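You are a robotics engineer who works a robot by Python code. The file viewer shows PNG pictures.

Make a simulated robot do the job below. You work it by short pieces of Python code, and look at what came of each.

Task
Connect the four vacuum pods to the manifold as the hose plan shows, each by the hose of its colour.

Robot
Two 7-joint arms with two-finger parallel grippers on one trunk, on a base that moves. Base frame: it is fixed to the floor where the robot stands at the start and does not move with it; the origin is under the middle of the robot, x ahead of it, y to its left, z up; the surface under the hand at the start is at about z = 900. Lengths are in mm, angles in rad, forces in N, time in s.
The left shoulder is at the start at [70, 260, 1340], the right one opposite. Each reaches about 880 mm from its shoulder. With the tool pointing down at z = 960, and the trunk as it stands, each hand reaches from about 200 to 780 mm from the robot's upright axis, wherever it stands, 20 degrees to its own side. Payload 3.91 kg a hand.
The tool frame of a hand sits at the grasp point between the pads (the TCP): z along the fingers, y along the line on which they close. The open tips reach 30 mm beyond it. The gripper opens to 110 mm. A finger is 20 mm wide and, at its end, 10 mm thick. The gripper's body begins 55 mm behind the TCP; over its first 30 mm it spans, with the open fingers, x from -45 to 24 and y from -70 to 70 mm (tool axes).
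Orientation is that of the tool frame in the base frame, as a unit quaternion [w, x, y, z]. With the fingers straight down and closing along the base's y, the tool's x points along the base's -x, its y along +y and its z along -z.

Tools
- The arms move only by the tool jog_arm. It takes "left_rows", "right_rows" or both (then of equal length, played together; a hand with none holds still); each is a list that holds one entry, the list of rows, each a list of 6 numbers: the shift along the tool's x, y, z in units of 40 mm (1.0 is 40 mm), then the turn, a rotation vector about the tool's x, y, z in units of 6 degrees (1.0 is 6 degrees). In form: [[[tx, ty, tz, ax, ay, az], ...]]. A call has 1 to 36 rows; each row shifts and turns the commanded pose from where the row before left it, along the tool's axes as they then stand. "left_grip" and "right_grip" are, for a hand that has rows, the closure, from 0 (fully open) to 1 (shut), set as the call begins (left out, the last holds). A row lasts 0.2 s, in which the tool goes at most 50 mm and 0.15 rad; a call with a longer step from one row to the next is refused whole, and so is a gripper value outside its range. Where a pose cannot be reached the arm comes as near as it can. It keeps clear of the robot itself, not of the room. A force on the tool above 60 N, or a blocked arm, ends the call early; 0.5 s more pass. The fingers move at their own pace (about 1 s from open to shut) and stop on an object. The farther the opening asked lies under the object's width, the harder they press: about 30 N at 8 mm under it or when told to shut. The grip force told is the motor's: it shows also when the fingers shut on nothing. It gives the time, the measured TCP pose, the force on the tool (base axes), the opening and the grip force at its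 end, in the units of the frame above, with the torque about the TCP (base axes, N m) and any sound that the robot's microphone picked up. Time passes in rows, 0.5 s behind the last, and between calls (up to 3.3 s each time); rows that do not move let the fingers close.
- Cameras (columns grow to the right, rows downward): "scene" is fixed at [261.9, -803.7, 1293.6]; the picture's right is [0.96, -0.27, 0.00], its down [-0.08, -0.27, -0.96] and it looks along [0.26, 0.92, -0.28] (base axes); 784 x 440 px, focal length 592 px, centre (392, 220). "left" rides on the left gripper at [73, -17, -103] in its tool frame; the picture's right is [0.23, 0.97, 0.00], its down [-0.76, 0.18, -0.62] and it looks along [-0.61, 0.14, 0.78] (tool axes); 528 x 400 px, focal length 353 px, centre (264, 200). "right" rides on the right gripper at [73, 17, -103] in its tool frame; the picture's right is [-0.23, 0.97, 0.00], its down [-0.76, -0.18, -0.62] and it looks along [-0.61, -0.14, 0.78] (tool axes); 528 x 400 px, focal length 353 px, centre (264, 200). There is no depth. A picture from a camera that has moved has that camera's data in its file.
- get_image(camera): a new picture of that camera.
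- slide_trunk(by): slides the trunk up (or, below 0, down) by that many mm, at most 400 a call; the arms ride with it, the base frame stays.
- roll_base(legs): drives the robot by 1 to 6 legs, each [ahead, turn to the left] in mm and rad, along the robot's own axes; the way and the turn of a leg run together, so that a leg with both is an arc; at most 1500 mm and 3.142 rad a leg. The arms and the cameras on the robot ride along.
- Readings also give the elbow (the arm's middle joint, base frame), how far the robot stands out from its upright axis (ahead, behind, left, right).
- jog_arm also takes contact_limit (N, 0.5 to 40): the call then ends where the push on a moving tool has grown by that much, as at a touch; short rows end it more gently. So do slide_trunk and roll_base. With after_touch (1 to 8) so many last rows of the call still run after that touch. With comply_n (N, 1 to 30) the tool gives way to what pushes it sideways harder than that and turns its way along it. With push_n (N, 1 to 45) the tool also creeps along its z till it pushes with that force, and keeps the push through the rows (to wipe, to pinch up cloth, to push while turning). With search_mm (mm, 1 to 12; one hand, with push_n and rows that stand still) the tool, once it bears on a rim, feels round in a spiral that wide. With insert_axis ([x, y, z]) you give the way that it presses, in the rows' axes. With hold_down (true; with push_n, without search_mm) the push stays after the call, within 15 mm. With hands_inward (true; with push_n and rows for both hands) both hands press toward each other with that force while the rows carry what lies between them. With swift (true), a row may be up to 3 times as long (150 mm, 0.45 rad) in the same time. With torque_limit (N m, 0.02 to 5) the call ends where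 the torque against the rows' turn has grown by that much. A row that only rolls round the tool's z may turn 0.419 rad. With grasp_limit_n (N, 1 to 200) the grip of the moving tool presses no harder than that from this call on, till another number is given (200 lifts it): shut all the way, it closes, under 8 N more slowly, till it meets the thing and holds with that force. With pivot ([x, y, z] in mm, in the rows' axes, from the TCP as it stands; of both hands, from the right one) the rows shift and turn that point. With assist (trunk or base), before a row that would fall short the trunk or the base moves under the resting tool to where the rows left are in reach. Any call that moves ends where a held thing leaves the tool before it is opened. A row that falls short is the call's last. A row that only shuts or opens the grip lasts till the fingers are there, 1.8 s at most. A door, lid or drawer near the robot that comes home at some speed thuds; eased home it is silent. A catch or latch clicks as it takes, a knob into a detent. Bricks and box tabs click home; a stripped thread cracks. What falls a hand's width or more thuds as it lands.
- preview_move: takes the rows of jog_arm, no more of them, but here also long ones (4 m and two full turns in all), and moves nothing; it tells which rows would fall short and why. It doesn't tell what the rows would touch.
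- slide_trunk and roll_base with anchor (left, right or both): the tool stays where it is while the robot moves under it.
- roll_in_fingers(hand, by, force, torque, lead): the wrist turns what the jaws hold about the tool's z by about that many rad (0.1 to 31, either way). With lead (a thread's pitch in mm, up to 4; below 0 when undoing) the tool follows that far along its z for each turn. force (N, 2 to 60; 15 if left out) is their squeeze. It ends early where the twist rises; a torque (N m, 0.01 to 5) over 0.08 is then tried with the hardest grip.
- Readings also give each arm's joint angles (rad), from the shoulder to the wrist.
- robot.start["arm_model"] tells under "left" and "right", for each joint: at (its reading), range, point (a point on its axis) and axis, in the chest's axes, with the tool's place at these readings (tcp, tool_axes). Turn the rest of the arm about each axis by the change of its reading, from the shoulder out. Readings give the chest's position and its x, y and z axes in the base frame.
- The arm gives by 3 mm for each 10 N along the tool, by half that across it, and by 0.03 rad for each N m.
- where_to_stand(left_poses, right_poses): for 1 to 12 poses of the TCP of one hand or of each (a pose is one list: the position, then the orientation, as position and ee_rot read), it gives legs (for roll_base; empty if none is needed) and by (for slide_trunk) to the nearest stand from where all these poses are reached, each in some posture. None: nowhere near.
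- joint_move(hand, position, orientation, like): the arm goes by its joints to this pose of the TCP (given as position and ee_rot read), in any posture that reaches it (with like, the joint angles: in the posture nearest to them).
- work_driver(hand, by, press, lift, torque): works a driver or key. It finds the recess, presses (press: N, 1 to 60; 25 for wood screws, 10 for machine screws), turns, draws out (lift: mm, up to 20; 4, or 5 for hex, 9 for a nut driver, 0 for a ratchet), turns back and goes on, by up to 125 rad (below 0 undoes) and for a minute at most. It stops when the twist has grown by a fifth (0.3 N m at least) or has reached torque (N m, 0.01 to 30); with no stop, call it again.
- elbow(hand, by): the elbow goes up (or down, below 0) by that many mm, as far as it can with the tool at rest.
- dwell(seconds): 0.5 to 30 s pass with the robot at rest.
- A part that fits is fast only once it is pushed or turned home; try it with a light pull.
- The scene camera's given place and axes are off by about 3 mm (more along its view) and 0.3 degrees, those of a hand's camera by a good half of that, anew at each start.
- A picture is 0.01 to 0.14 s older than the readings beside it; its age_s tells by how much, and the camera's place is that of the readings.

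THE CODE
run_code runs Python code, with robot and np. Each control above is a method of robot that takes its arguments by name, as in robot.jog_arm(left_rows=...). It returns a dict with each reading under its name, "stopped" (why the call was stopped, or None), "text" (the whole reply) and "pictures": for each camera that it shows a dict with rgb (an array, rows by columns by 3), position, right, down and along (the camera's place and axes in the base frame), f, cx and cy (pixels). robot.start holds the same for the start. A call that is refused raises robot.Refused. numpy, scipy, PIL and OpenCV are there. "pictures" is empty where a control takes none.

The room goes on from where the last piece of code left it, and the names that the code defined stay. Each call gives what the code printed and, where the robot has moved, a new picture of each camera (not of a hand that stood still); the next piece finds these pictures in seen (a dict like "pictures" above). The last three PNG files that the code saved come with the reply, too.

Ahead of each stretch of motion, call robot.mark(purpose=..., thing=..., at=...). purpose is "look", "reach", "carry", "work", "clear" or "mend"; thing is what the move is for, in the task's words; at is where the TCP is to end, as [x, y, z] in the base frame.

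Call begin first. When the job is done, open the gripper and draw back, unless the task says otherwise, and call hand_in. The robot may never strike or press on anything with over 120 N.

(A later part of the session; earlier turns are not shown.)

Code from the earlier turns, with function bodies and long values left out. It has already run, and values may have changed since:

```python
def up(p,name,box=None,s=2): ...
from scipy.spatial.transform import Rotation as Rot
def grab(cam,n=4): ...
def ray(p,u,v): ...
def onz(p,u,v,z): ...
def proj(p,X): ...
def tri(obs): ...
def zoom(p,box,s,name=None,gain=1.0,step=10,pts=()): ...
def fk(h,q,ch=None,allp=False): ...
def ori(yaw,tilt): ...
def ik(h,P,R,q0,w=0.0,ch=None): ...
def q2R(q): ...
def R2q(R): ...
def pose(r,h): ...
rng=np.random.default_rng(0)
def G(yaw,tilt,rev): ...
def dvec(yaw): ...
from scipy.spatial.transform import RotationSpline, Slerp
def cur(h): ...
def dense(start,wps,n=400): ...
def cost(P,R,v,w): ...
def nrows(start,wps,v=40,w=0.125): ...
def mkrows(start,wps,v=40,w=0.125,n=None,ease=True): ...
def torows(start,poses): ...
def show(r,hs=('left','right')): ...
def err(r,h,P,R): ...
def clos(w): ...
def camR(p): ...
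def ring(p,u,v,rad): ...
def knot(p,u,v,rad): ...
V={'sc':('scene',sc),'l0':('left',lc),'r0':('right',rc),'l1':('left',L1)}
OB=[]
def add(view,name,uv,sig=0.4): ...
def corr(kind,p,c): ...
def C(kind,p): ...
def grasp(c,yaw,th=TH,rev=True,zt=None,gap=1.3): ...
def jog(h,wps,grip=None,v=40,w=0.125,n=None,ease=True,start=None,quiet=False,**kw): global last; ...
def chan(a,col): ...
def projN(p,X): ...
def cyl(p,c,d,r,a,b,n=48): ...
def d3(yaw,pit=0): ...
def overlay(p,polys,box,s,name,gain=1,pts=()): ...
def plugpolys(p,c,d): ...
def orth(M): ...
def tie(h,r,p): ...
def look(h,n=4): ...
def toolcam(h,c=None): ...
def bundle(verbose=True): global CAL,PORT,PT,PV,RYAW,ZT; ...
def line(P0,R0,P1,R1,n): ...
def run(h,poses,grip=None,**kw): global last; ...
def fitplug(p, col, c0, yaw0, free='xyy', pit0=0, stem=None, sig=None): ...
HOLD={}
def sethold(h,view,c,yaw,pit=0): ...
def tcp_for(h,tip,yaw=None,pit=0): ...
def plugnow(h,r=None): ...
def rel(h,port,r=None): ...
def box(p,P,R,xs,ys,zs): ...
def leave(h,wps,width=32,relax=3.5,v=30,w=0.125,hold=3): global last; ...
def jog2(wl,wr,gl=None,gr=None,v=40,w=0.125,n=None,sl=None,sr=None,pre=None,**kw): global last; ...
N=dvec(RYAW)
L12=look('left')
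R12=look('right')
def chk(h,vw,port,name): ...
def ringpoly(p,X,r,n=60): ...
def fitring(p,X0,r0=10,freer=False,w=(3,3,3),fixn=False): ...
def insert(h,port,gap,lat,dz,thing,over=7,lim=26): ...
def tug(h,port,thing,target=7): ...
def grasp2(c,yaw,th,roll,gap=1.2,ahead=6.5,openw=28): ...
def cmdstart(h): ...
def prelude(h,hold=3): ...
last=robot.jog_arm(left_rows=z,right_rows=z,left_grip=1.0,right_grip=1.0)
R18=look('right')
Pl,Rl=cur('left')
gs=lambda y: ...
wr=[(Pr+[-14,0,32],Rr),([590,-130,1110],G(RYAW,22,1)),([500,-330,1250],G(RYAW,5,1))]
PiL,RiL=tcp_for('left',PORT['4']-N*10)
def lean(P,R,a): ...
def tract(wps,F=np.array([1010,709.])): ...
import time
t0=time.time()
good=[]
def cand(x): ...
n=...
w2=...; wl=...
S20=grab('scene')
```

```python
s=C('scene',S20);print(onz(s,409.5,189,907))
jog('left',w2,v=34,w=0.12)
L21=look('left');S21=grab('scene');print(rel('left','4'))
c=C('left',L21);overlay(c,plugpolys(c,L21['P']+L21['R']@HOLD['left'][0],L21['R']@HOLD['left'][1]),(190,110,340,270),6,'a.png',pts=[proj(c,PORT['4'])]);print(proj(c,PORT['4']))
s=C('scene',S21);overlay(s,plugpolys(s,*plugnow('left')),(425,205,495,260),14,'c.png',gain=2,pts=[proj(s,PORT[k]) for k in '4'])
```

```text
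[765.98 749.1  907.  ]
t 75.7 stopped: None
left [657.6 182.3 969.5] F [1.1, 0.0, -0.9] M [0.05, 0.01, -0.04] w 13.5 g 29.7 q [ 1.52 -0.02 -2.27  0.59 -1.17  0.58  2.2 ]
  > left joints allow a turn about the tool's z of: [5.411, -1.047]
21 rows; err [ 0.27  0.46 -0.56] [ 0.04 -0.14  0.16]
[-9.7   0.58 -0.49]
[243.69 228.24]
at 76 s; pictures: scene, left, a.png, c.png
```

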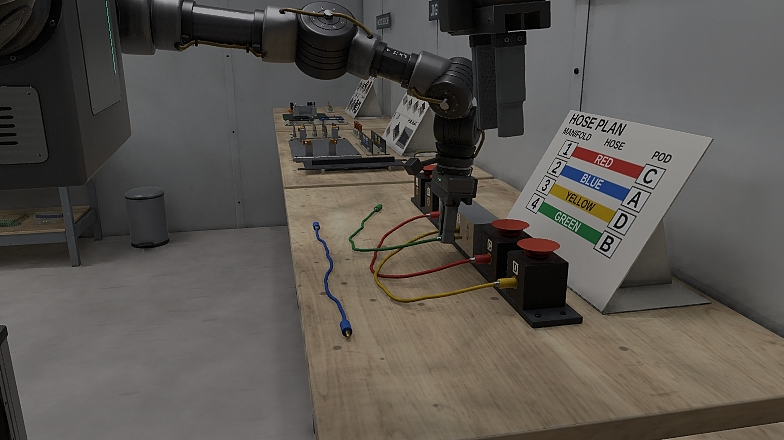

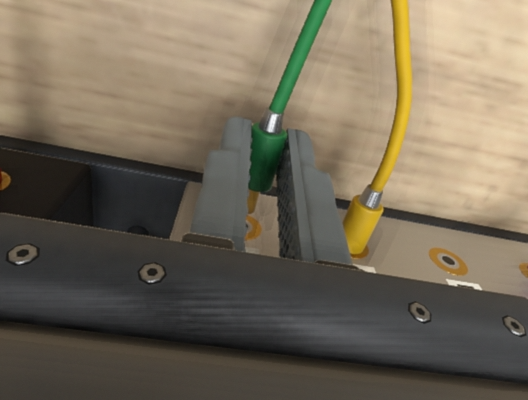

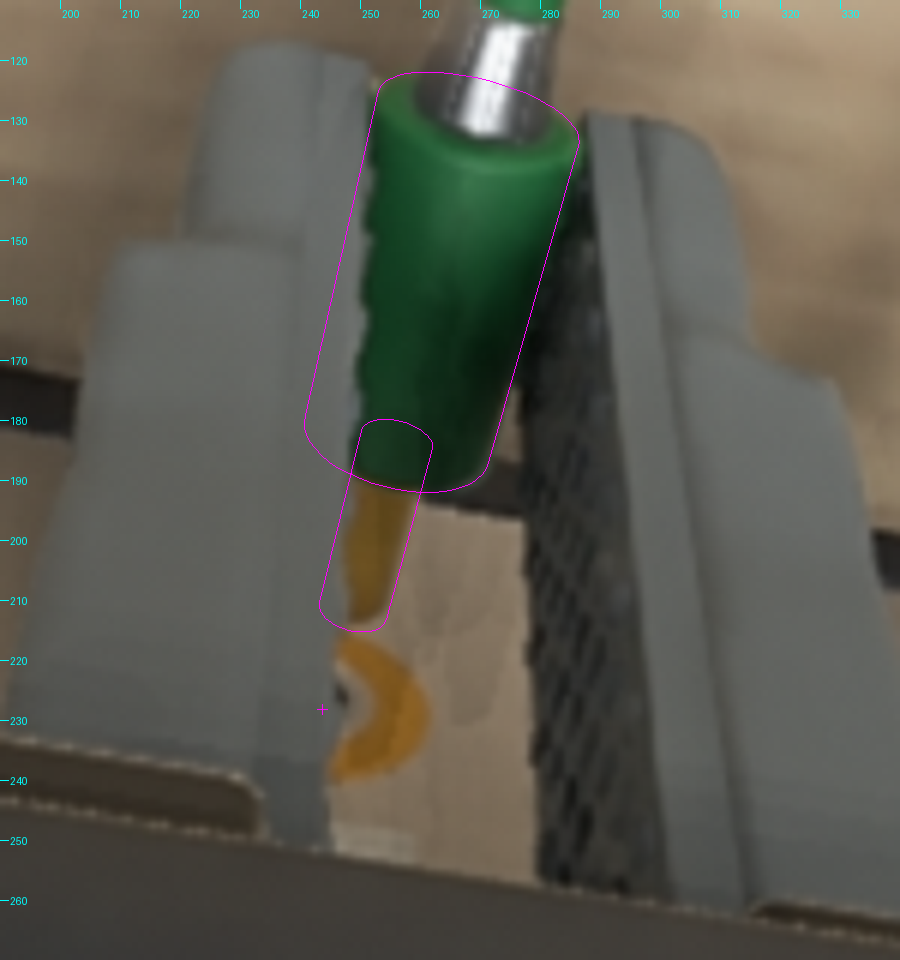

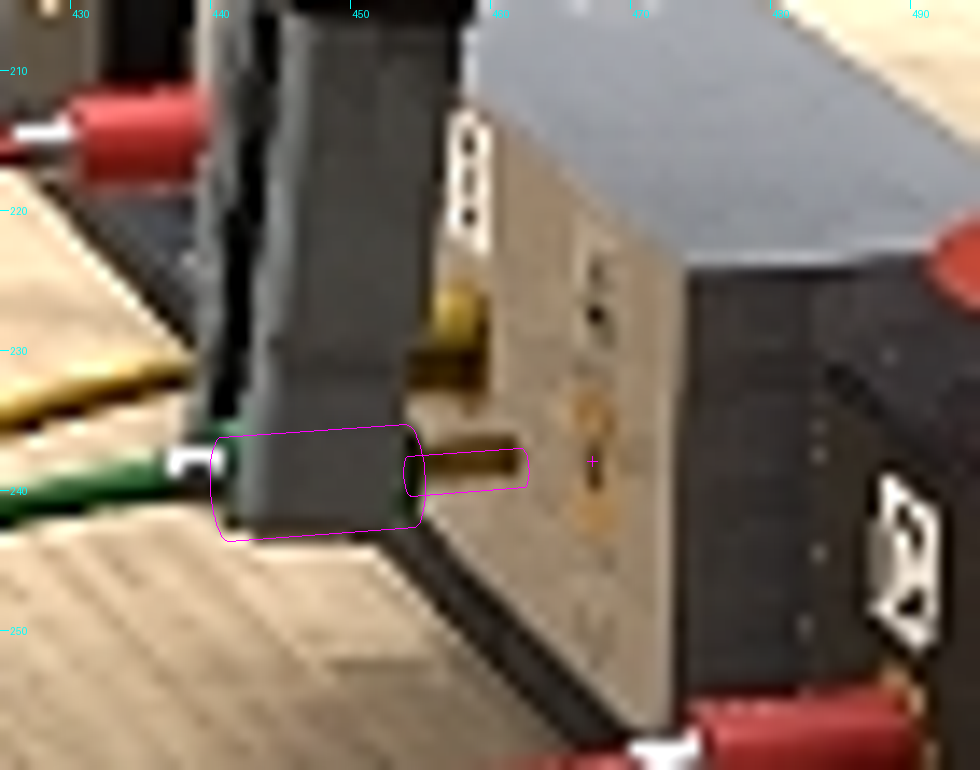

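```python
insert('left','4',9.9,-0.5,-0.9,'push green plug into port 4')
if 'snap' in last['text']: tug('left','4','light pull on green plug in port 4')
L22=look('left');S22=grab('scene');zoom(S22,(300,180,500,300),6,'a.png',gain=1.7)
```

```text
t 79.6 stopped: None
left [677.1 179.2 969.8] F [-3.4, -2.5, 0.3] M [-0.05, 0.07, -0.08] w 13.5 g 30.0 q [ 1.47 -0.12 -2.56  0.39 -1.02  0.87  2.28]
  > left hand out of reach, approached as far as the arm can: row 17 (row 17: joint 3 at its end (1 is at the shoulder); short by 4.0 mm and 0.0 rad)
  > left joints allow a turn about the tool's z of: [5.411, -0.698]
[10.24 -1.04  0.13]
at 80 s; pictures: scene, left, a.png
```

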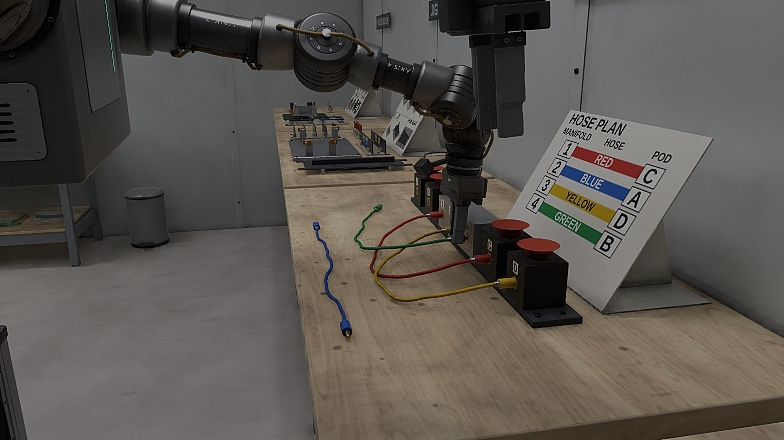

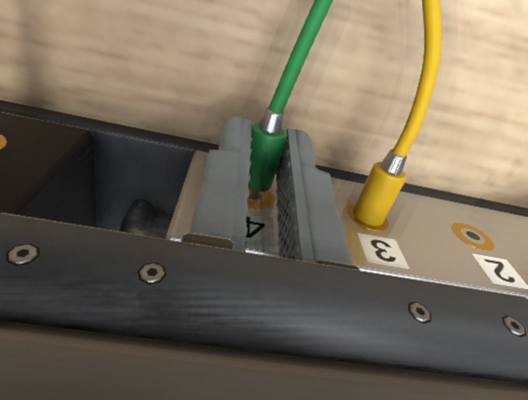

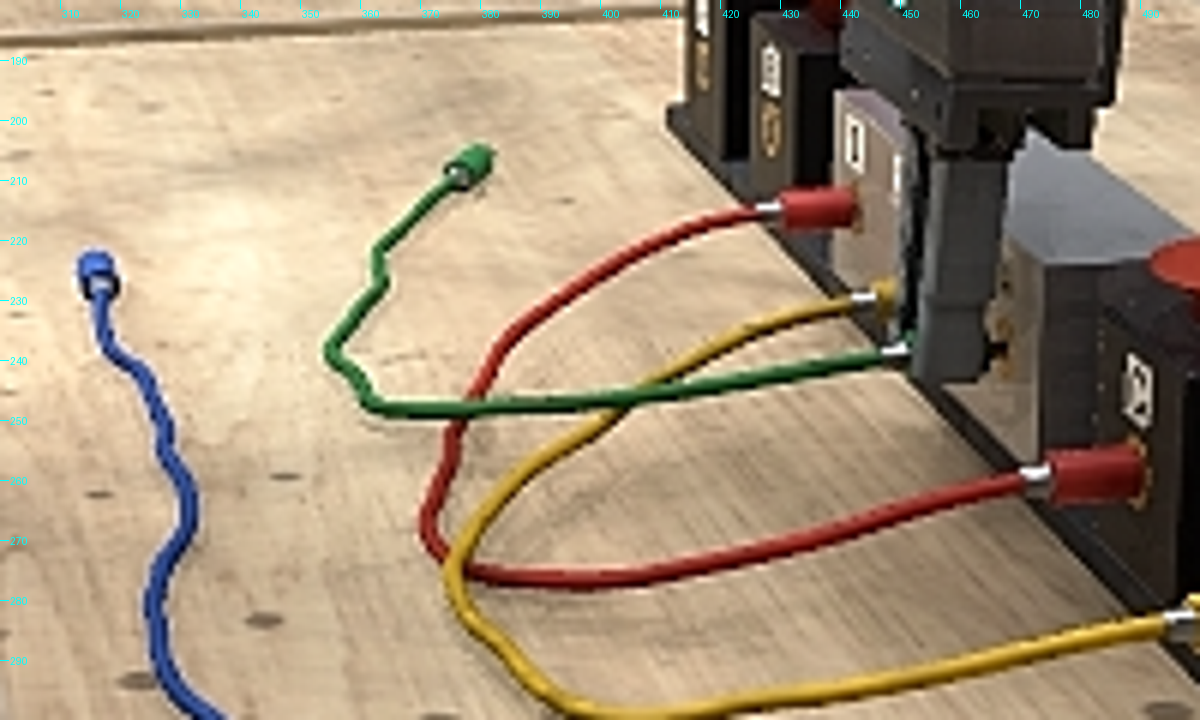

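```python
P,R=cur('left');ch=np.array(last['chest position']);q0=np.array(last['left_joint angles']);print(ch,q0,fk('left',q0,ch)[0]-P)
cpl,_=plugnow('left')
for dz in (60,0,-50,-100):
    out=[]
    for ro in (-20,-12,-6,0,6,12,20):
        Q=Rot.from_rotvec(N*np.radians(ro)).as_matrix();best=None
        for adv in (0,5,10,15,20,25,30):
            q,e=ik('left',cpl+Q@(P-cpl)+N*adv,Q@R,q0,ch=ch+[0,0,dz])
            if e<0.5: best=adv
            else: break
        out.append((ro,best))
    print(dz,out)
```

```text
[  -0.5   -1.  1346.6] [ 1.47 -0.12 -2.56  0.39 -1.02  0.87  2.28] [-0.24  0.18 -0.55]
60 [(-20, 0), (-12, None), (-6, None), (0, None), (6, None), (12, None), (20, None)]
0 [(-20, 20), (-12, 10), (-6, 5), (0, 0), (6, None), (12, None), (20, None)]
-50 [(-20, 30), (-12, 20), (-6, 15), (0, 5), (6, 0), (12, None), (20, None)]
-100 [(-20, 30), (-12, 25), (-6, 15), (0, 10), (6, 0), (12, None), (20, None)]
at 80 s; pictures: none, as the robot has not moved
```

```python
P,R=cur('left');cpl,_=plugnow('left')
def rolled(a,adv,dy=0):
    Q=Rot.from_rotvec(N*np.radians(a)).as_matrix();return cpl+Q@(P-cpl)+N*adv+dvec(RYAW+90)*dy,Q@R
ps=[rolled(-20*i/8,0,-0.1*i) for i in range(1,9)]
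print(robot.preview_move(left_rows=[torows((P,R),ps+[rolled(-20,14,-0.8)])])['text'])
robot.mark(purpose='work',thing='push green plug into port 4',at=[float(v) for v in rolled(-20,6)[0]])
run('left',ps,contact_limit=20);print(rel('left','4'))
L23=look('left');zoom(L23,(190,110,340,270),5,'a.png')
```

```text
every row is in reach
t 81.7 stopped: None
left [678.2 188.2 968.3] F [0.1, -2.5, -1.8] M [-0.04, 0.05, -0.13] w 13.5 g 30.0 q [ 1.45  0.05 -2.28  0.41 -0.96  0.92  2.12]
  > left joints allow a turn about the tool's z of: [5.585, -0.873]
[10.75 -0.41  0.23]
at 82 s; pictures: scene, left, a.png
```

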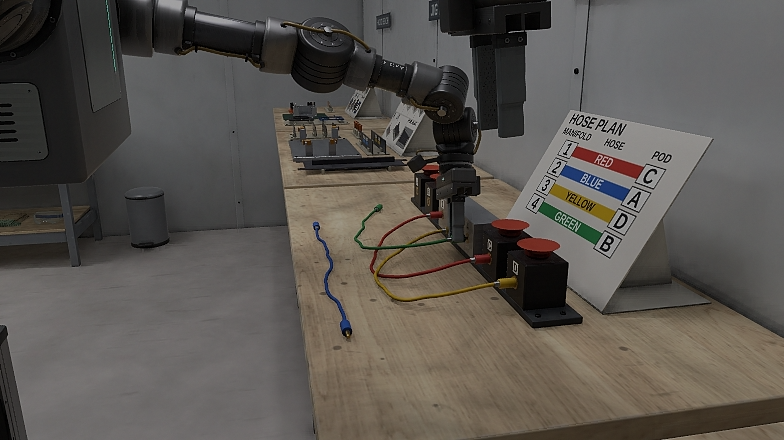

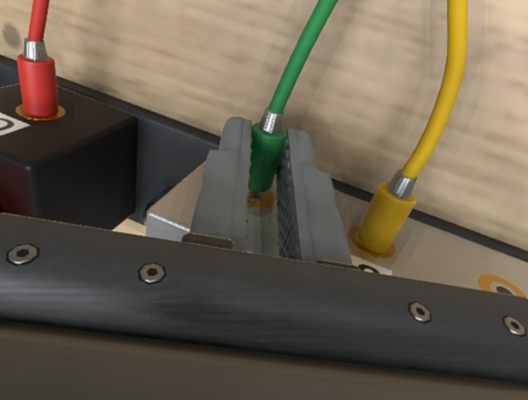

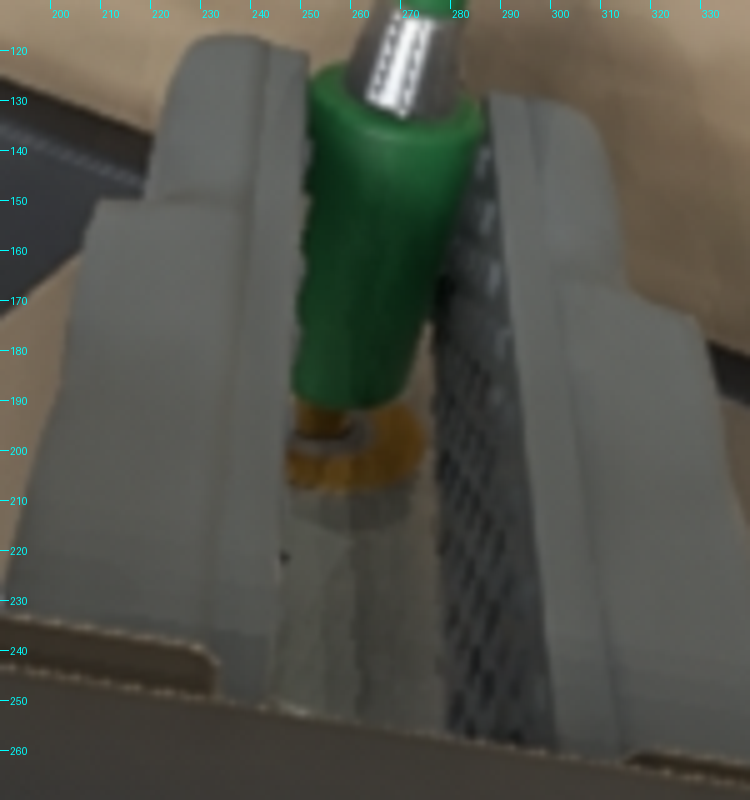

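```python
P,R=cur('left')
run('left',line(P,R,P+N*12.5+dvec(RYAW+90)*-0.7+[0,0,-0.5],R,9),contact_limit=26);print(rel('left','4'))
if 'snap' in last['text']: tug('left','4','light pull on green plug in port 4')
L24=look('left');zoom(L24,(190,110,340,270),5,'a.png')
```

```text
t 83.8 stopped: None
left [684.7 187.5 969.2] F [-16.5, 1.9, 0.1] M [0.12, 0.34, -0.17] w 13.5 g 29.4 q [ 1.43  0.01 -2.48  0.33 -0.77  1.1   2.3 ]
  > left joints allow a turn about the tool's z of: [5.585, -0.698]
  > heard: snap
[16.85 -0.68  0.6 ]
t 85.1 stopped: None
left [683.1 186.4 968.1] F [8.6, -1.3, -1.0] M [-0.01, -0.14, 0.02] w 13.5 g 29.9 q [ 1.44  0.04 -2.31  0.38 -0.93  0.95  2.15]
  > left joints allow a turn about the tool's z of: [5.585, -0.873]
[15.93 -1.77  0.21]
at 85 s; pictures: scene, left, a.png
```

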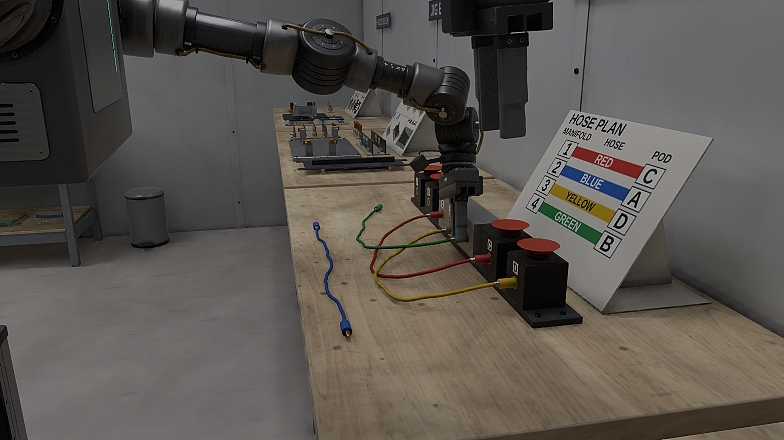

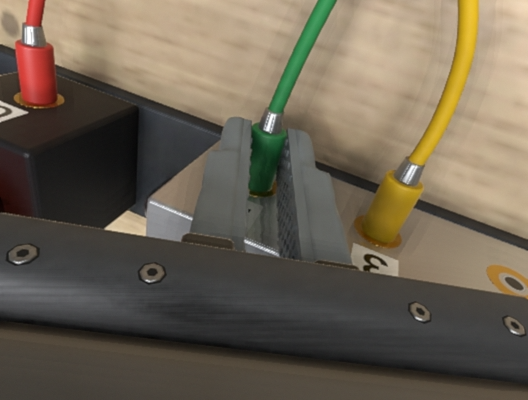

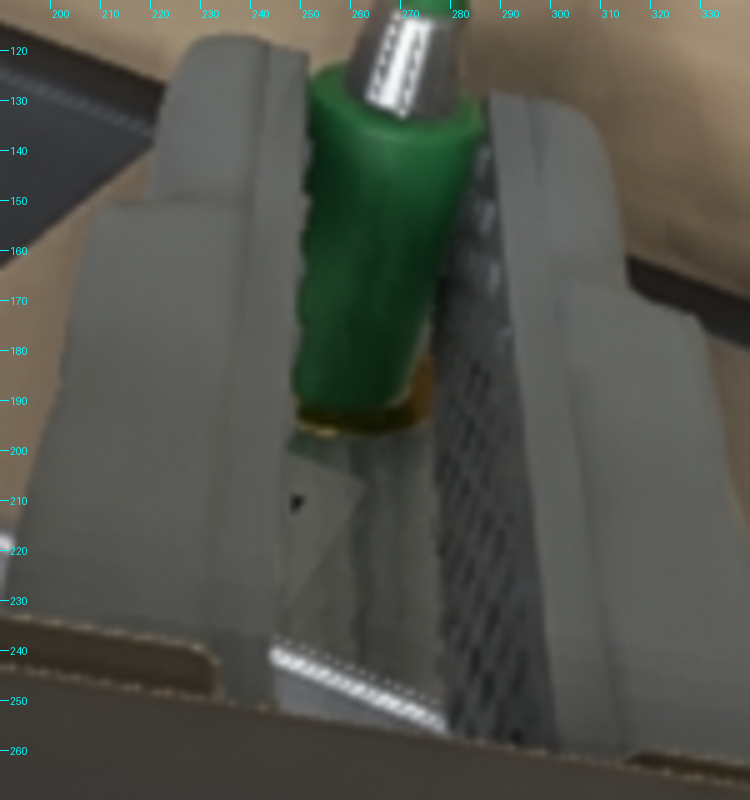

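```python
S24=grab('scene');s=C('scene',S24);zoom(S24,(360,195,400,225),24,'a.png',gain=1.7)
gF=onz(s,378.2,207.6,907);xf,*q=fitplug(s,'g',gF,62);print(gF,xf,q)
print(onz(s,376,209.6,907),onz(s,372,213.2,903),onz(s,365,219.5,903))
P,R=cur('left')
for rev in (0,1):
    Pg,Rg=grasp(gF[:2],62,th=28,rev=rev,zt=900)
    RB=G(RYAW,28,rev);PB=PORT['B']-N*42+[0,0,24.5]
    mid=G(20,12,0) if not rev else G(-60,0,0)
    wps=[(P+[-14,10,36],R),([615,370,1040],mid),(Pg+[0,0,50],Rg),(Pg,Rg),(Pg+[0,0,40],Rg),(PB-N*25,RB),(PB+N*24,RB)]
    print(rev,robot.preview_move(left_rows=[mkrows((P,R),wps,n=34)])['text'])
```

```text
[628.49 578.12 907.  ] [626.24 571.21 907.    56.78   0.  ] [np.float64(-0.04261097583399476), np.float64(0.2242666993357716), 89]
[618.35 561.22 907.  ] [604.12 545.8  903.  ] [574.56 496.87 903.  ]
0 every row is in reach
1 every row is in reach
at 85 s; pictures: scene, a.png
```

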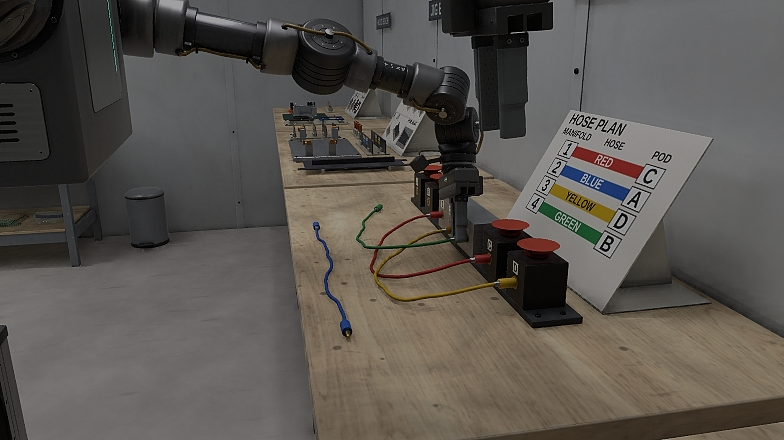

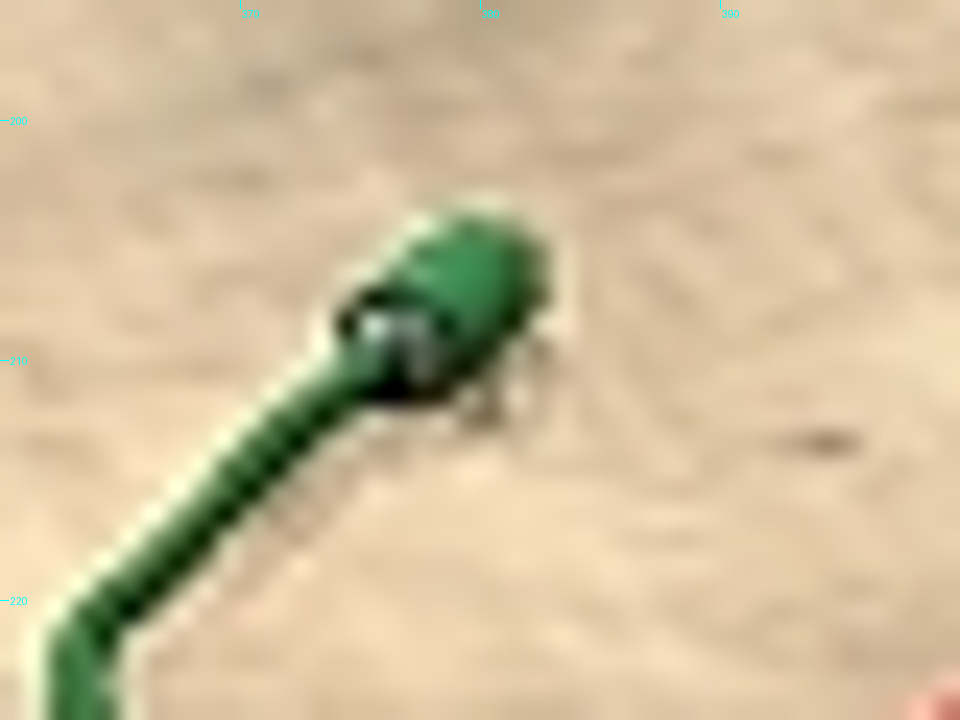

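```python
def leave(h,wps,width=32,v=34,w=0.12):
    global last
    rows=prelude(h)+mkrows(cur(h),wps,v,w)
    pv=robot.preview_move(**{h+'_rows':[rows]})['text']
    if 'would fall short' in pv: print(pv);raise RuntimeError('preview')
    last=robot.jog_arm(**{h+'_rows':[rows],h+'_grip':clos(width)});show(last,[h]);print(len(rows),'rows; err',*err(last,h,*wps[-1]))
P,R=cur('left');Pg,Rg=grasp([627,574],58,th=25,rev=0,zt=900)
robot.mark(purpose='reach',thing='green hose, other plug (after letting go at port 4)',at=[float(v) for v in Pg])
leave('left',[(P+[-14,11,34],R),([620,370,1035],G(22,12,0)),(Pg+[-3,-8,45],Rg)])
L25=look('left');c=C('left',L25)
xf,*q=fitplug(c,'g',[627,574,907],58);print(xf,q)
overlay(c,plugpolys(c,xf[:3],d3(xf[3])),(150,20,380,260),4,'a.png')
```

```text
t 89.2 stopped: None
left [618.1 555.9 977.6] F [0.4, 0.2, -0.4] M [-0.01, 0.0, 0.0] w 32.5 g 0.1 q [ 1.42  0.82 -1.77  1.08 -1.14 -0.36  2.84]
  > left joints allow a turn about the tool's z of: [6.109, -0.175]
18 rows; err [ 0.25 -0.26  0.18] [-0.18  0.64 -0.16]
[627.14 571.88 907.    56.73   0.  ] [np.float64(-0.010854778623752281), np.float64(0.24270300067735207), 77]
at 89 s; pictures: scene, left, a.png
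```

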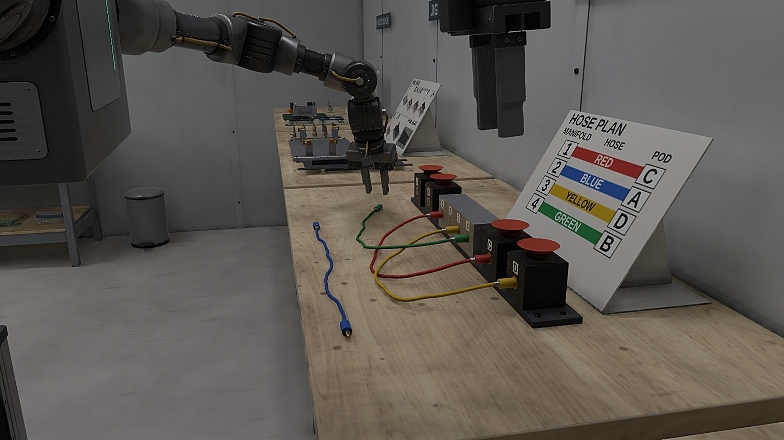

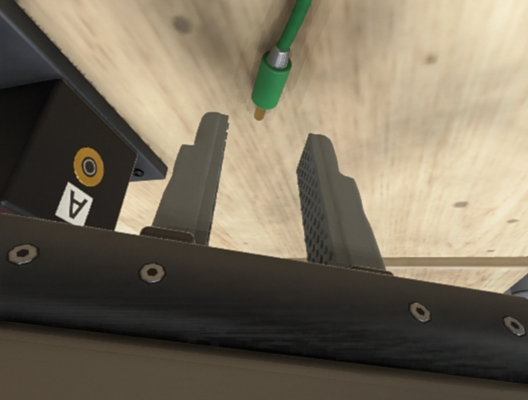

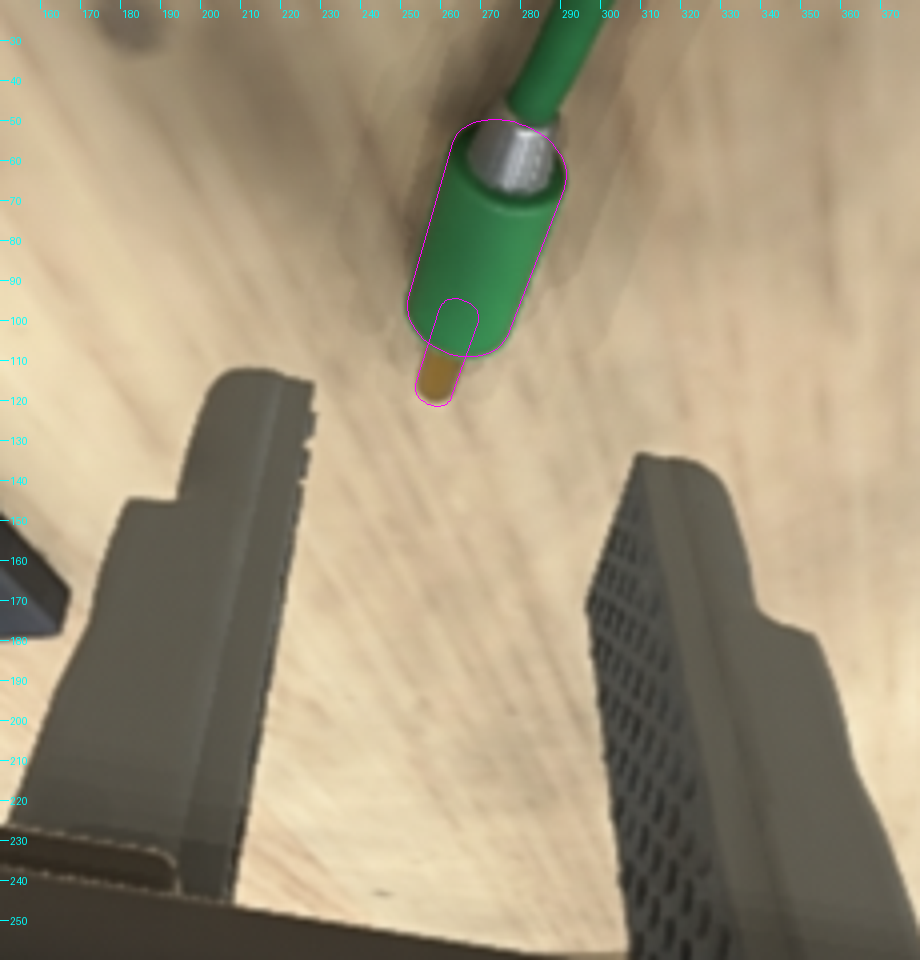

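```python
V['l25']=('left',L25);xa,_=fitring(c,PORT['A'],r0=10.15);print(xa[:3]-PORT['A']);add('l25','A',proj(c,xa[:3]),0.5)
V['l21']=('left',L21);c21=C('left',L21);x2,_=fitring(c21,PORT['2'],r0=10.15);print(x2[:3]-PORT['2']);add('l21','2',proj(c21,x2[:3]),0.5)
V['r18']=('right',R18);add('r18','D',(246.3,49),0.5);V['r12']=('right',R12);add('r12','C',(248.8,54.5),0.5);V['l12']=('left',L12);add('l12','1',(283.2,43.2),0.7)
bundle();N=dvec(RYAW)
Pg,Rg=grasp(xf[:2],xf[3],th=25,rev=0,zt=900,gap=1.1);Pg-=dvec(xf[3])*0.4
robot.mark(purpose='reach',thing='green hose, other plug',at=[float(v) for v in Pg])
jog('left',[(Pg,Rg)],n=6)
L26=look('left');c=C('left',L26);x,*q=fitplug(c,'g',xf[:3],xf[3]);print(x,q,'in tool',L26['R'].T@(x[:3]-L26['P']),fitplug(c,'g',xf[:3],xf[3],free='xyzy')[0])
overlay(c,plugpolys(c,x[:3],d3(x[3])),(190,80,340,250),5,'a.png')
```

```text
[-20.55 -16.48  12.83]
[ 0.32 -0.77 -1.97]
cost 32.8 ZT 899.56 yaw -4.59 dx 0.14 sd [0.29 0.26 0.46 0.   0.35 0.29] s [ 310.48  200.29   83.92   27.97  -27.97  -83.92 -200.17 -310.37]
scene [ 1.81  2.57 -5.21] [-0.12  0.33  0.35] 
left [-0.17 -0.55 -0.82] [-0.04 -0.1   0.09] [  73.87  -17.38 -103.3 ]
right [-0.57 -0.3   2.5 ] [-0.07  0.06 -0.02] [  71.84   16.13 -100.86]
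A [729.8  571.26 943.93]; B [720.97 461.43 943.93]; 1 [711.52 345.44 943.93]; 2 [707.04 289.67 943.93]; 3 [702.56 233.91 943.93]; 4 [698.07 178.14 943.93]; C [688.9   62.25 943.93]; D [680.07 -47.59 943.93]; 
[('l0', 'yc', [0.7, -0.0])]
t 90.7 stopped: None
left [620.2 562.6 932.1] F [0.0, 0.8, -0.8] M [-0.02, 0.0, 0.02] w 32.5 g 0.1 q [ 1.34  0.79 -1.77  0.99 -1.02 -0.35  2.77]
  > left joints allow a turn about the tool's z of: [6.109, -5.061]
6 rows; err [-0.35  0.76 -0.12] [-0.26  0.17  0.23]
[627.18 572.17 907.    56.54   0.  ] [np.float64(-0.008290287432373589), np.float64(0.049030448682977124), 75] in tool [-0.25 -0.67 27.75] [627.41 572.64 906.63  56.58   0.  ]
at 91 s; pictures: scene, left, a.png
```

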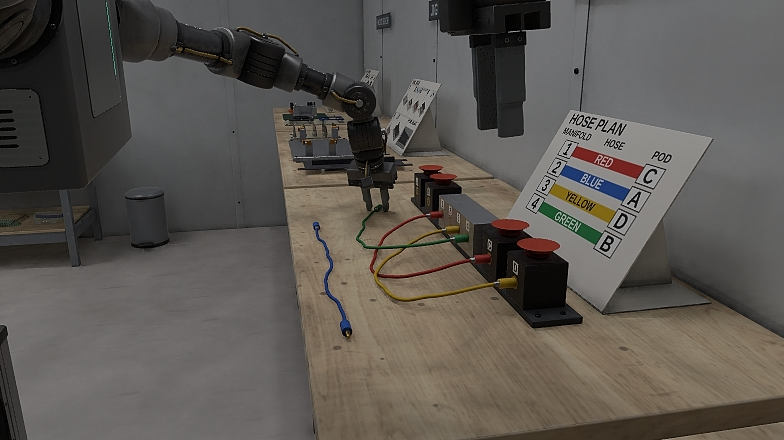

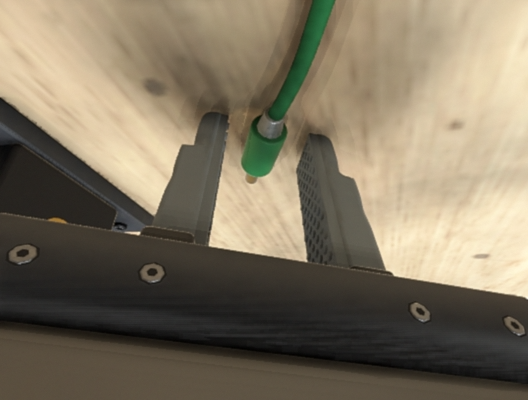

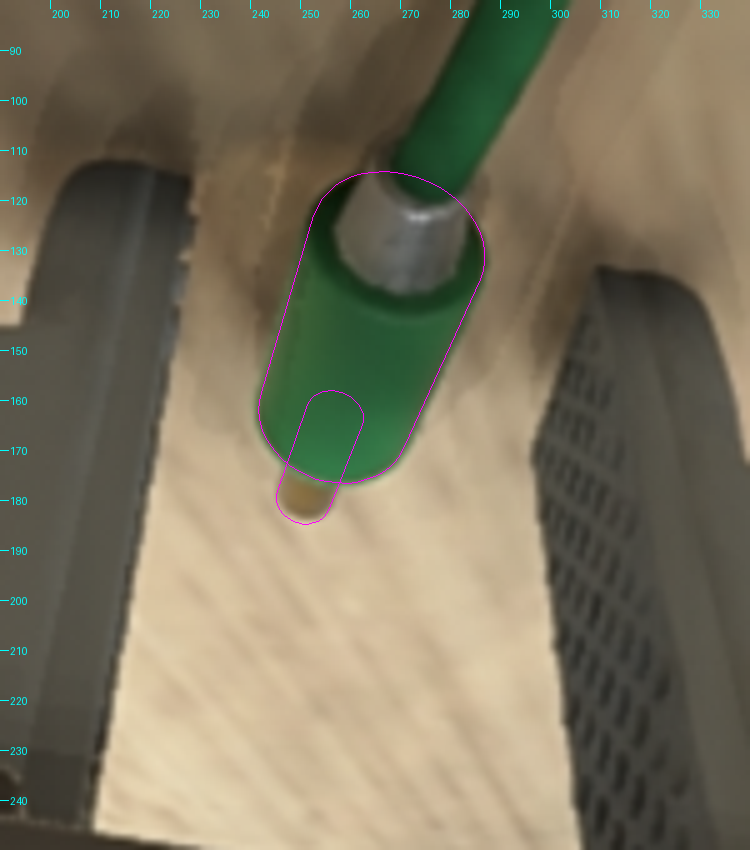

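```python
def shut(h):
    global last
    last=robot.jog_arm(**{h+'_rows':[[[0.]*6]*4],h+'_grip':1.0});show(last,[h]);assert 12<last[h+'_grip_width']<15
c25=C('left',L25);overlay(c25,[ringpoly(c25,PORT['A'],10.15)],(50,130,130,230),6,'b.png',pts=[proj(c25,PORT['A'])])
shut('left');sethold('left',L26,x[:3],x[3])
Pi,Ri=tcp_for('left',PORT['B']-N*10);P,R=cur('left')
wps=[(P+[-2,-5,25],G(52,25,0)),([622,505,982],G(24,25,0)),(Pi-N*20+[0,2,4],G(RYAW+3,25,0)),(Pi,Ri)]
print(robot.preview_move(left_rows=[mkrows((P,R),wps+[(Pi+N*34,Ri)],v=22,w=0.11)])['text'])
robot.mark(purpose='carry',thing='green hose to pod B',at=[float(v) for v in Pi+N*26])
jog('left',wps,v=22,w=0.11)
L27=look('left');S27=grab('scene');print(rel('left','B'))
c=C('left',L27);overlay(c,plugpolys(c,L27['P']+L27['R']@HOLD['left'][0],L27['R']@HOLD['left'][1])+[ringpoly(c,PORT['B'],10.15)],(190,100,340,260),6,'a.png',pts=[proj(c,PORT['B'])]);print(proj(c,PORT['B']))
s=C('scene',S27);overlay(s,plugpolys(s,*plugnow('left')),(395,175,450,220),18,'c.png',gain=2.2,pts=[proj(s,PORT[k]) for k in 'B'])
```

```text
t 92.1 stopped: None
left [620.4 562.3 932.1] F [1.0, 0.0, 0.7] M [-0.04, -0.03, 0.01] w 13.3 g 30.1 q [ 1.34  0.79 -1.77  0.99 -1.02 -0.35  2.77]
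  > left joints allow a turn about the tool's z of: [6.109, -5.061]
hold [-0.25  0.   27.75] [-0.91  0.    0.42] tilt 24.7149326910615
every row is in reach
t 95.2 stopped: None
left [669.1 464.4 969.7] F [-0.1, 0.9, -0.9] M [0.04, 0.02, 0.01] w 13.2 g 29.9 q [ 1.46  0.83 -1.88  1.17 -0.76 -0.05  1.86]
  > left joints allow a turn about the tool's z of: [5.236, -6.109]
13 rows; err [-1.21 -1.1   0.67] [ 0.07 -0.27 -0.08]
[-11.    -1.21   0.86]
[251.15 189.27]
at 95 s; pictures: scene, left, b.png, a.png, c.png
```

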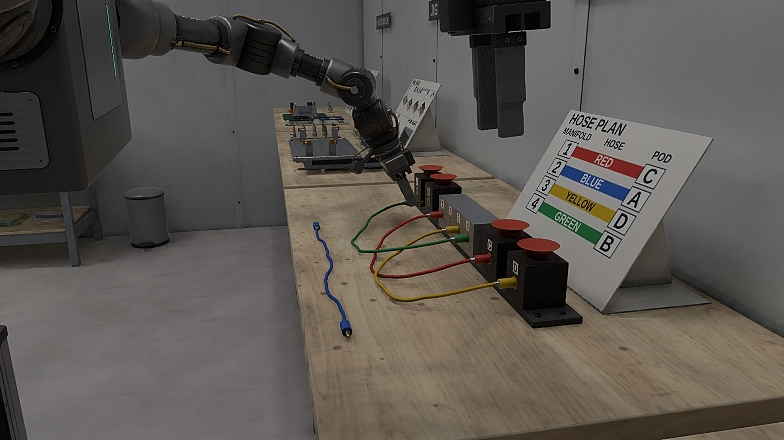

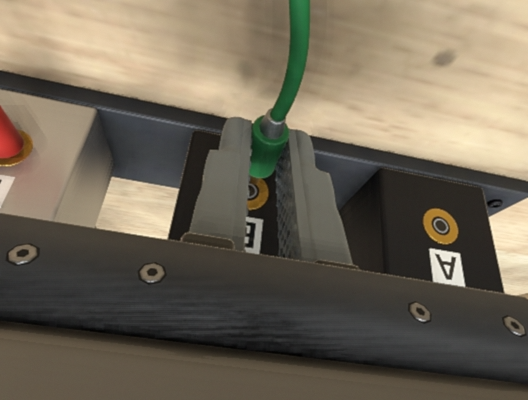

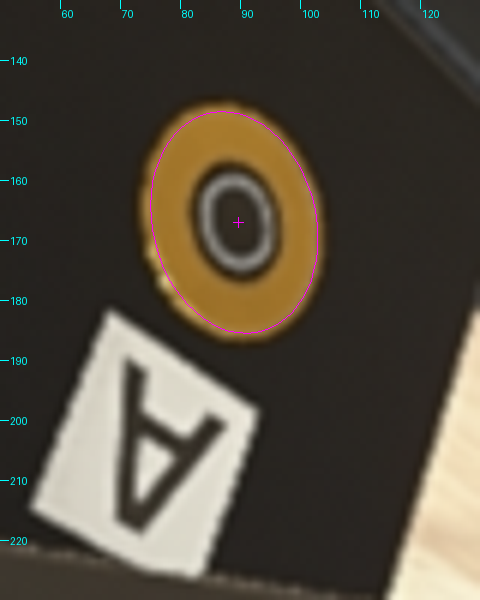

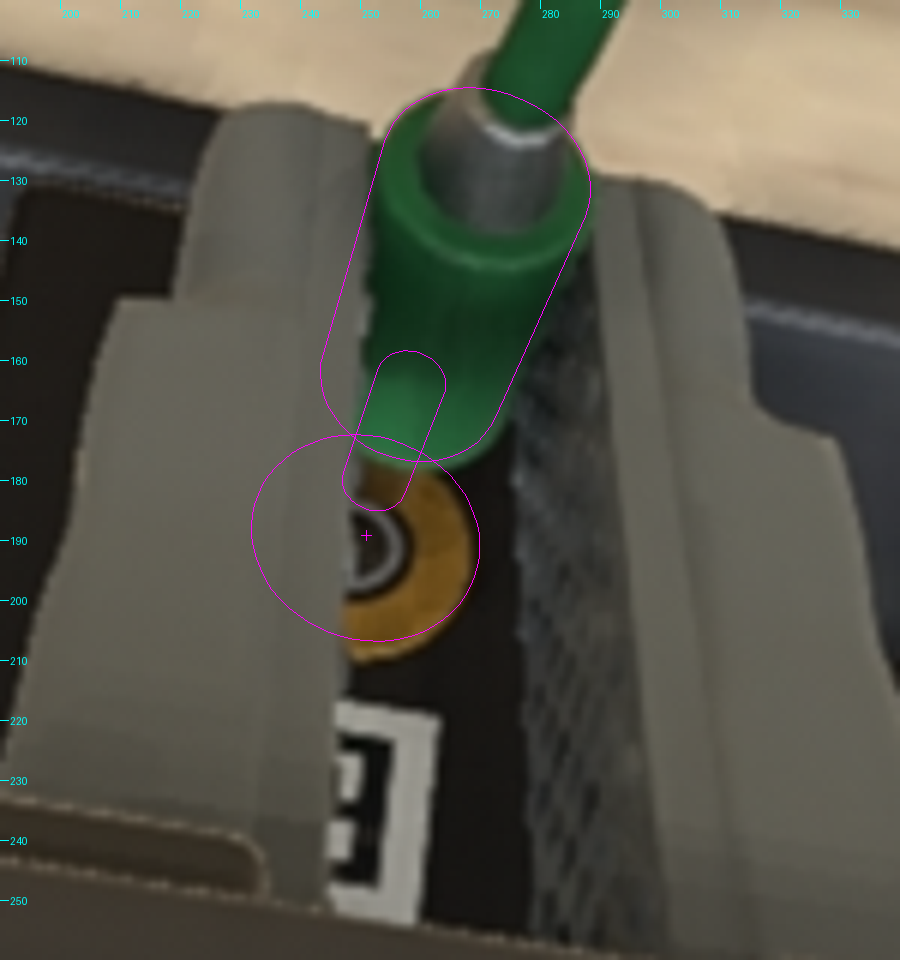

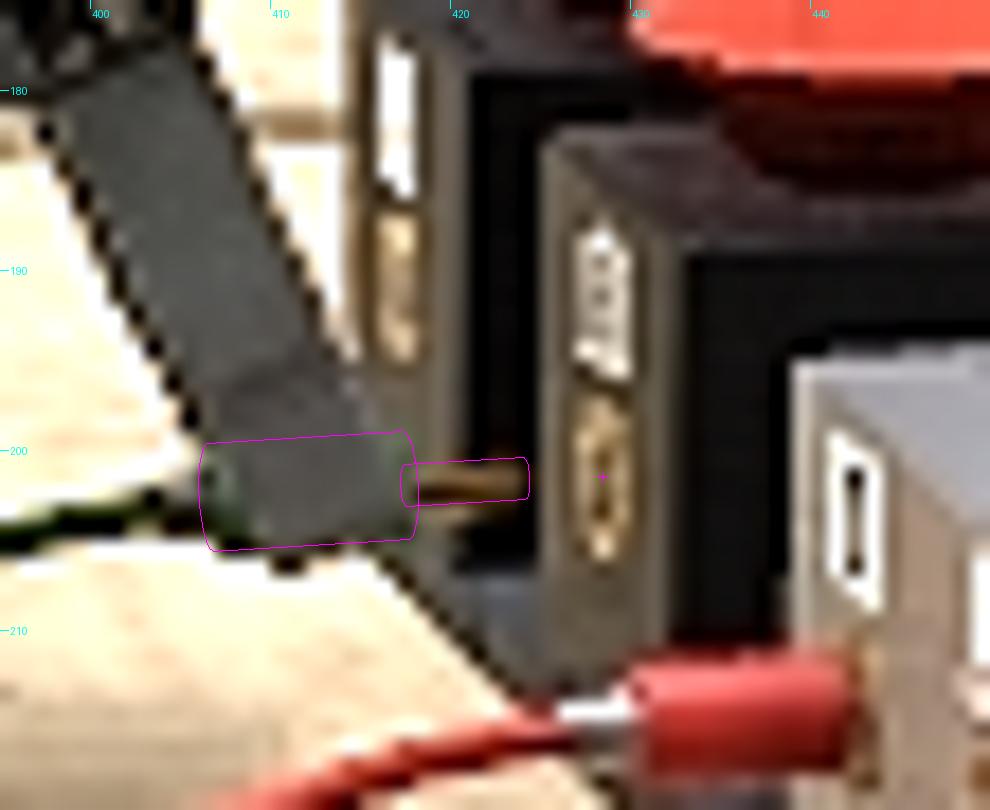

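```python
insert('left','B',11.0,0.3,0.0,'push green plug into pod B')
if 'snap' in last['text']: tug('left','B','light pull on green plug in pod B')
L28=look('left');zoom(L28,(190,100,340,260),5,'a.png')
S28=grab('scene');s=C('scene',S28)
xbR,*q=fitplug(s,'b',onz(s,346,328,907),-92);print(xbR,q,onz(s,347.8,335,907))
zoom(S28,(300,190,460,345),6,'b.png',gain=1.7)
```

```text
t 99.3 stopped: None
left [697.1 462.1 968.9] F [-15.1, -2.1, 2.9] M [-0.12, 0.32, -0.02] w 13.2 g 29.6 q [ 1.45  0.72 -1.88  0.96 -0.78  0.05  1.8 ]
  > left joints allow a turn about the tool's z of: [5.236, -5.934]
  > heard: snap
[16.68 -1.41 -0.61]
t 100.5 stopped: None
left [696.6 462.  968.5] F [6.1, -1.4, -1.6] M [0.01, -0.04, 0.0] w 13.2 g 29.7 q [ 1.44  0.75 -1.86  1.02 -0.77  0.01  1.81]
  > left joints allow a turn about the tool's z of: [5.236, -6.109]
[16.7  -1.4  -0.18]
[413.06 -49.26 907.   -95.09   0.  ] [np.float64(-0.25490701047487563), np.float64(0.2694097572491643), 88] [410.93 -73.08 907.  ]
at 101 s; pictures: scene, left, a.png, b.png
```

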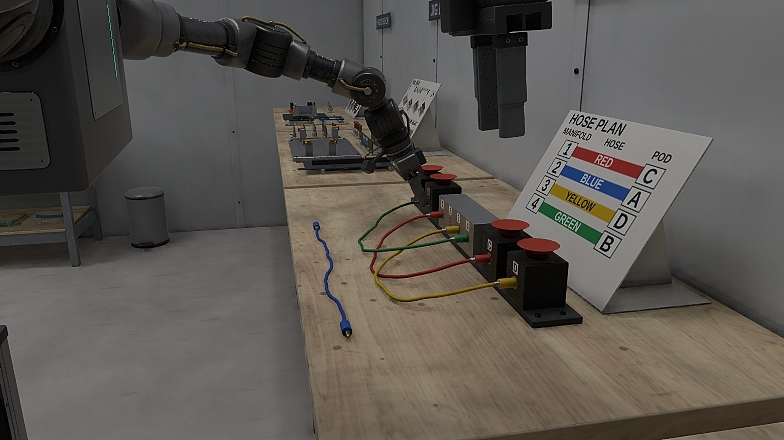

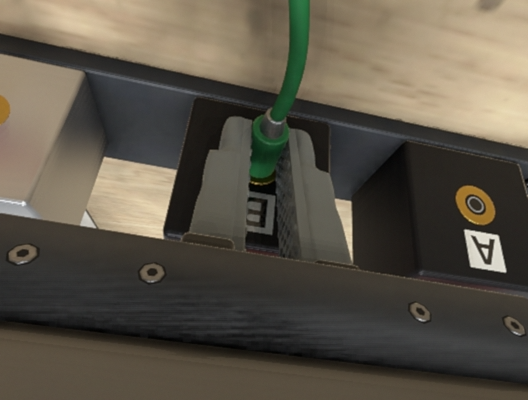

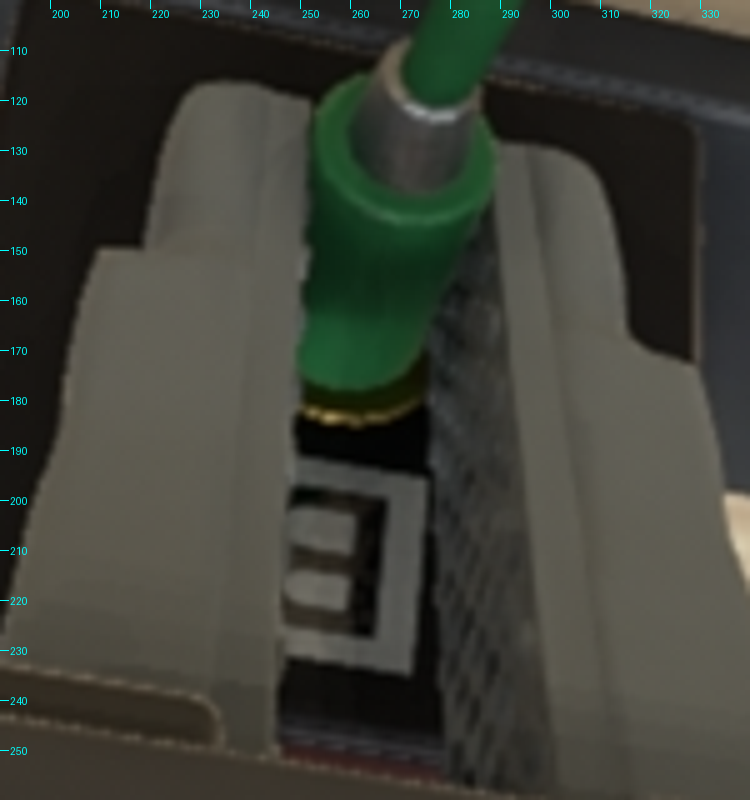

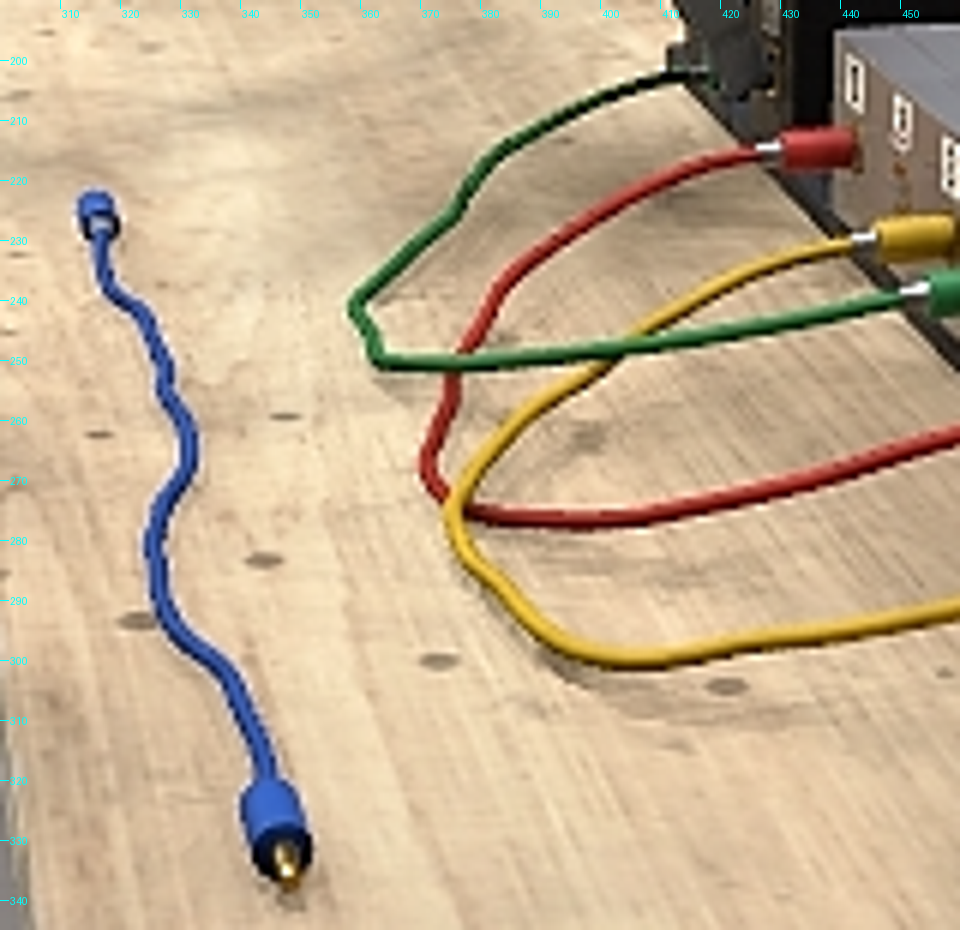

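```python
for n,uv,z in [('green',(358.5,241),905),('green',(363,250),908),('green',(363,250),920),('red',(371,268),903),('yellow',(375,276),909),('yellow',(385,289),903),('yellow',(400,299.5),903),('edge',(297,290),900),('edge',(290,225),900)]: print(n,onz(s,*uv,z))
V['l27']=('left',L27);add('l27','A',(440.5,226),0.6);add('l27','B',(249,191.3),0.8)
c=C('left',L27);xa,_=fitring(c,PORT['A'],r0=10.8,freer=True,w=(1,1,1));print(proj(c,xa[:3]),xa);OB[-2]=('l27','A',*proj(c,xa[:3]),0.5)
bundle();N=dvec(RYAW)
P,R=cur('left');Pg,Rg=grasp([454.5,462],85,th=28,rev=1,zt=900)
RA=G(RYAW,28,1);PA=PORT['A']-N*42+[0,0,24.5]
wps=[(P+[-16,0,32],R),([570,440,1030],Slerp([0,1],Rot.from_matrix([R,Rg]))(0.5).as_matrix()),(Pg+[0,0,45],Rg),(Pg,Rg),(Pg+[3,25,30],Rg),([490,620,1000],G(66,28,1)),([590,612,1000],G(25,28,1)),(PA-N*25,RA),(PA+N*24,RA)]
print(robot.preview_move(left_rows=[mkrows((P,R),wps,n=36)])['text'])
```

```text
green [521.95 336.49 905.  ]
green [515.53 269.7  908.  ]
green [507.62 236.02 920.  ]
red [509.23 181.33 903.  ]
yellow [502.45 126.14 909.  ]
yellow [507.35  78.91 903.  ]
yellow [518.85  30.39 903.  ]
edge [365.86 124.7  900.  ]
edge [400.82 512.31 900.  ]
[440.85 225.93] [729.99 571.34 945.22  11.9 ]
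cost 35.5 ZT 899.67 yaw -4.60 dx 0.19 sd [0.28 0.25 0.43 0.   0.34 0.29] s [ 310.64  199.76   83.83   27.94  -27.94  -83.83 -200.09 -310.35]
scene [ 1.64  2.65 -5.09] [-0.11  0.33  0.32] 
left [-0.09 -0.55 -0.83] [-0.04 -0.11  0.08] [  73.9  -17.3 -103.3]
right [-0.6  -0.32  2.46] [-0.08  0.07 -0.02] [  71.89   16.11 -100.88]
A [729.8  571.38 944.23]; B [720.91 460.85 944.23]; 1 [711.42 345.31 944.23]; 2 [706.94 289.6  944.23]; 3 [702.46 233.9  944.23]; 4 [697.98 178.2  944.23]; C [688.84  62.29 944.23]; D [680.   -47.62 944.23]; 
[('l0', 'yc', [0.7, -0.0])]
every row is in reach
at 101 s; pictures: scene
```

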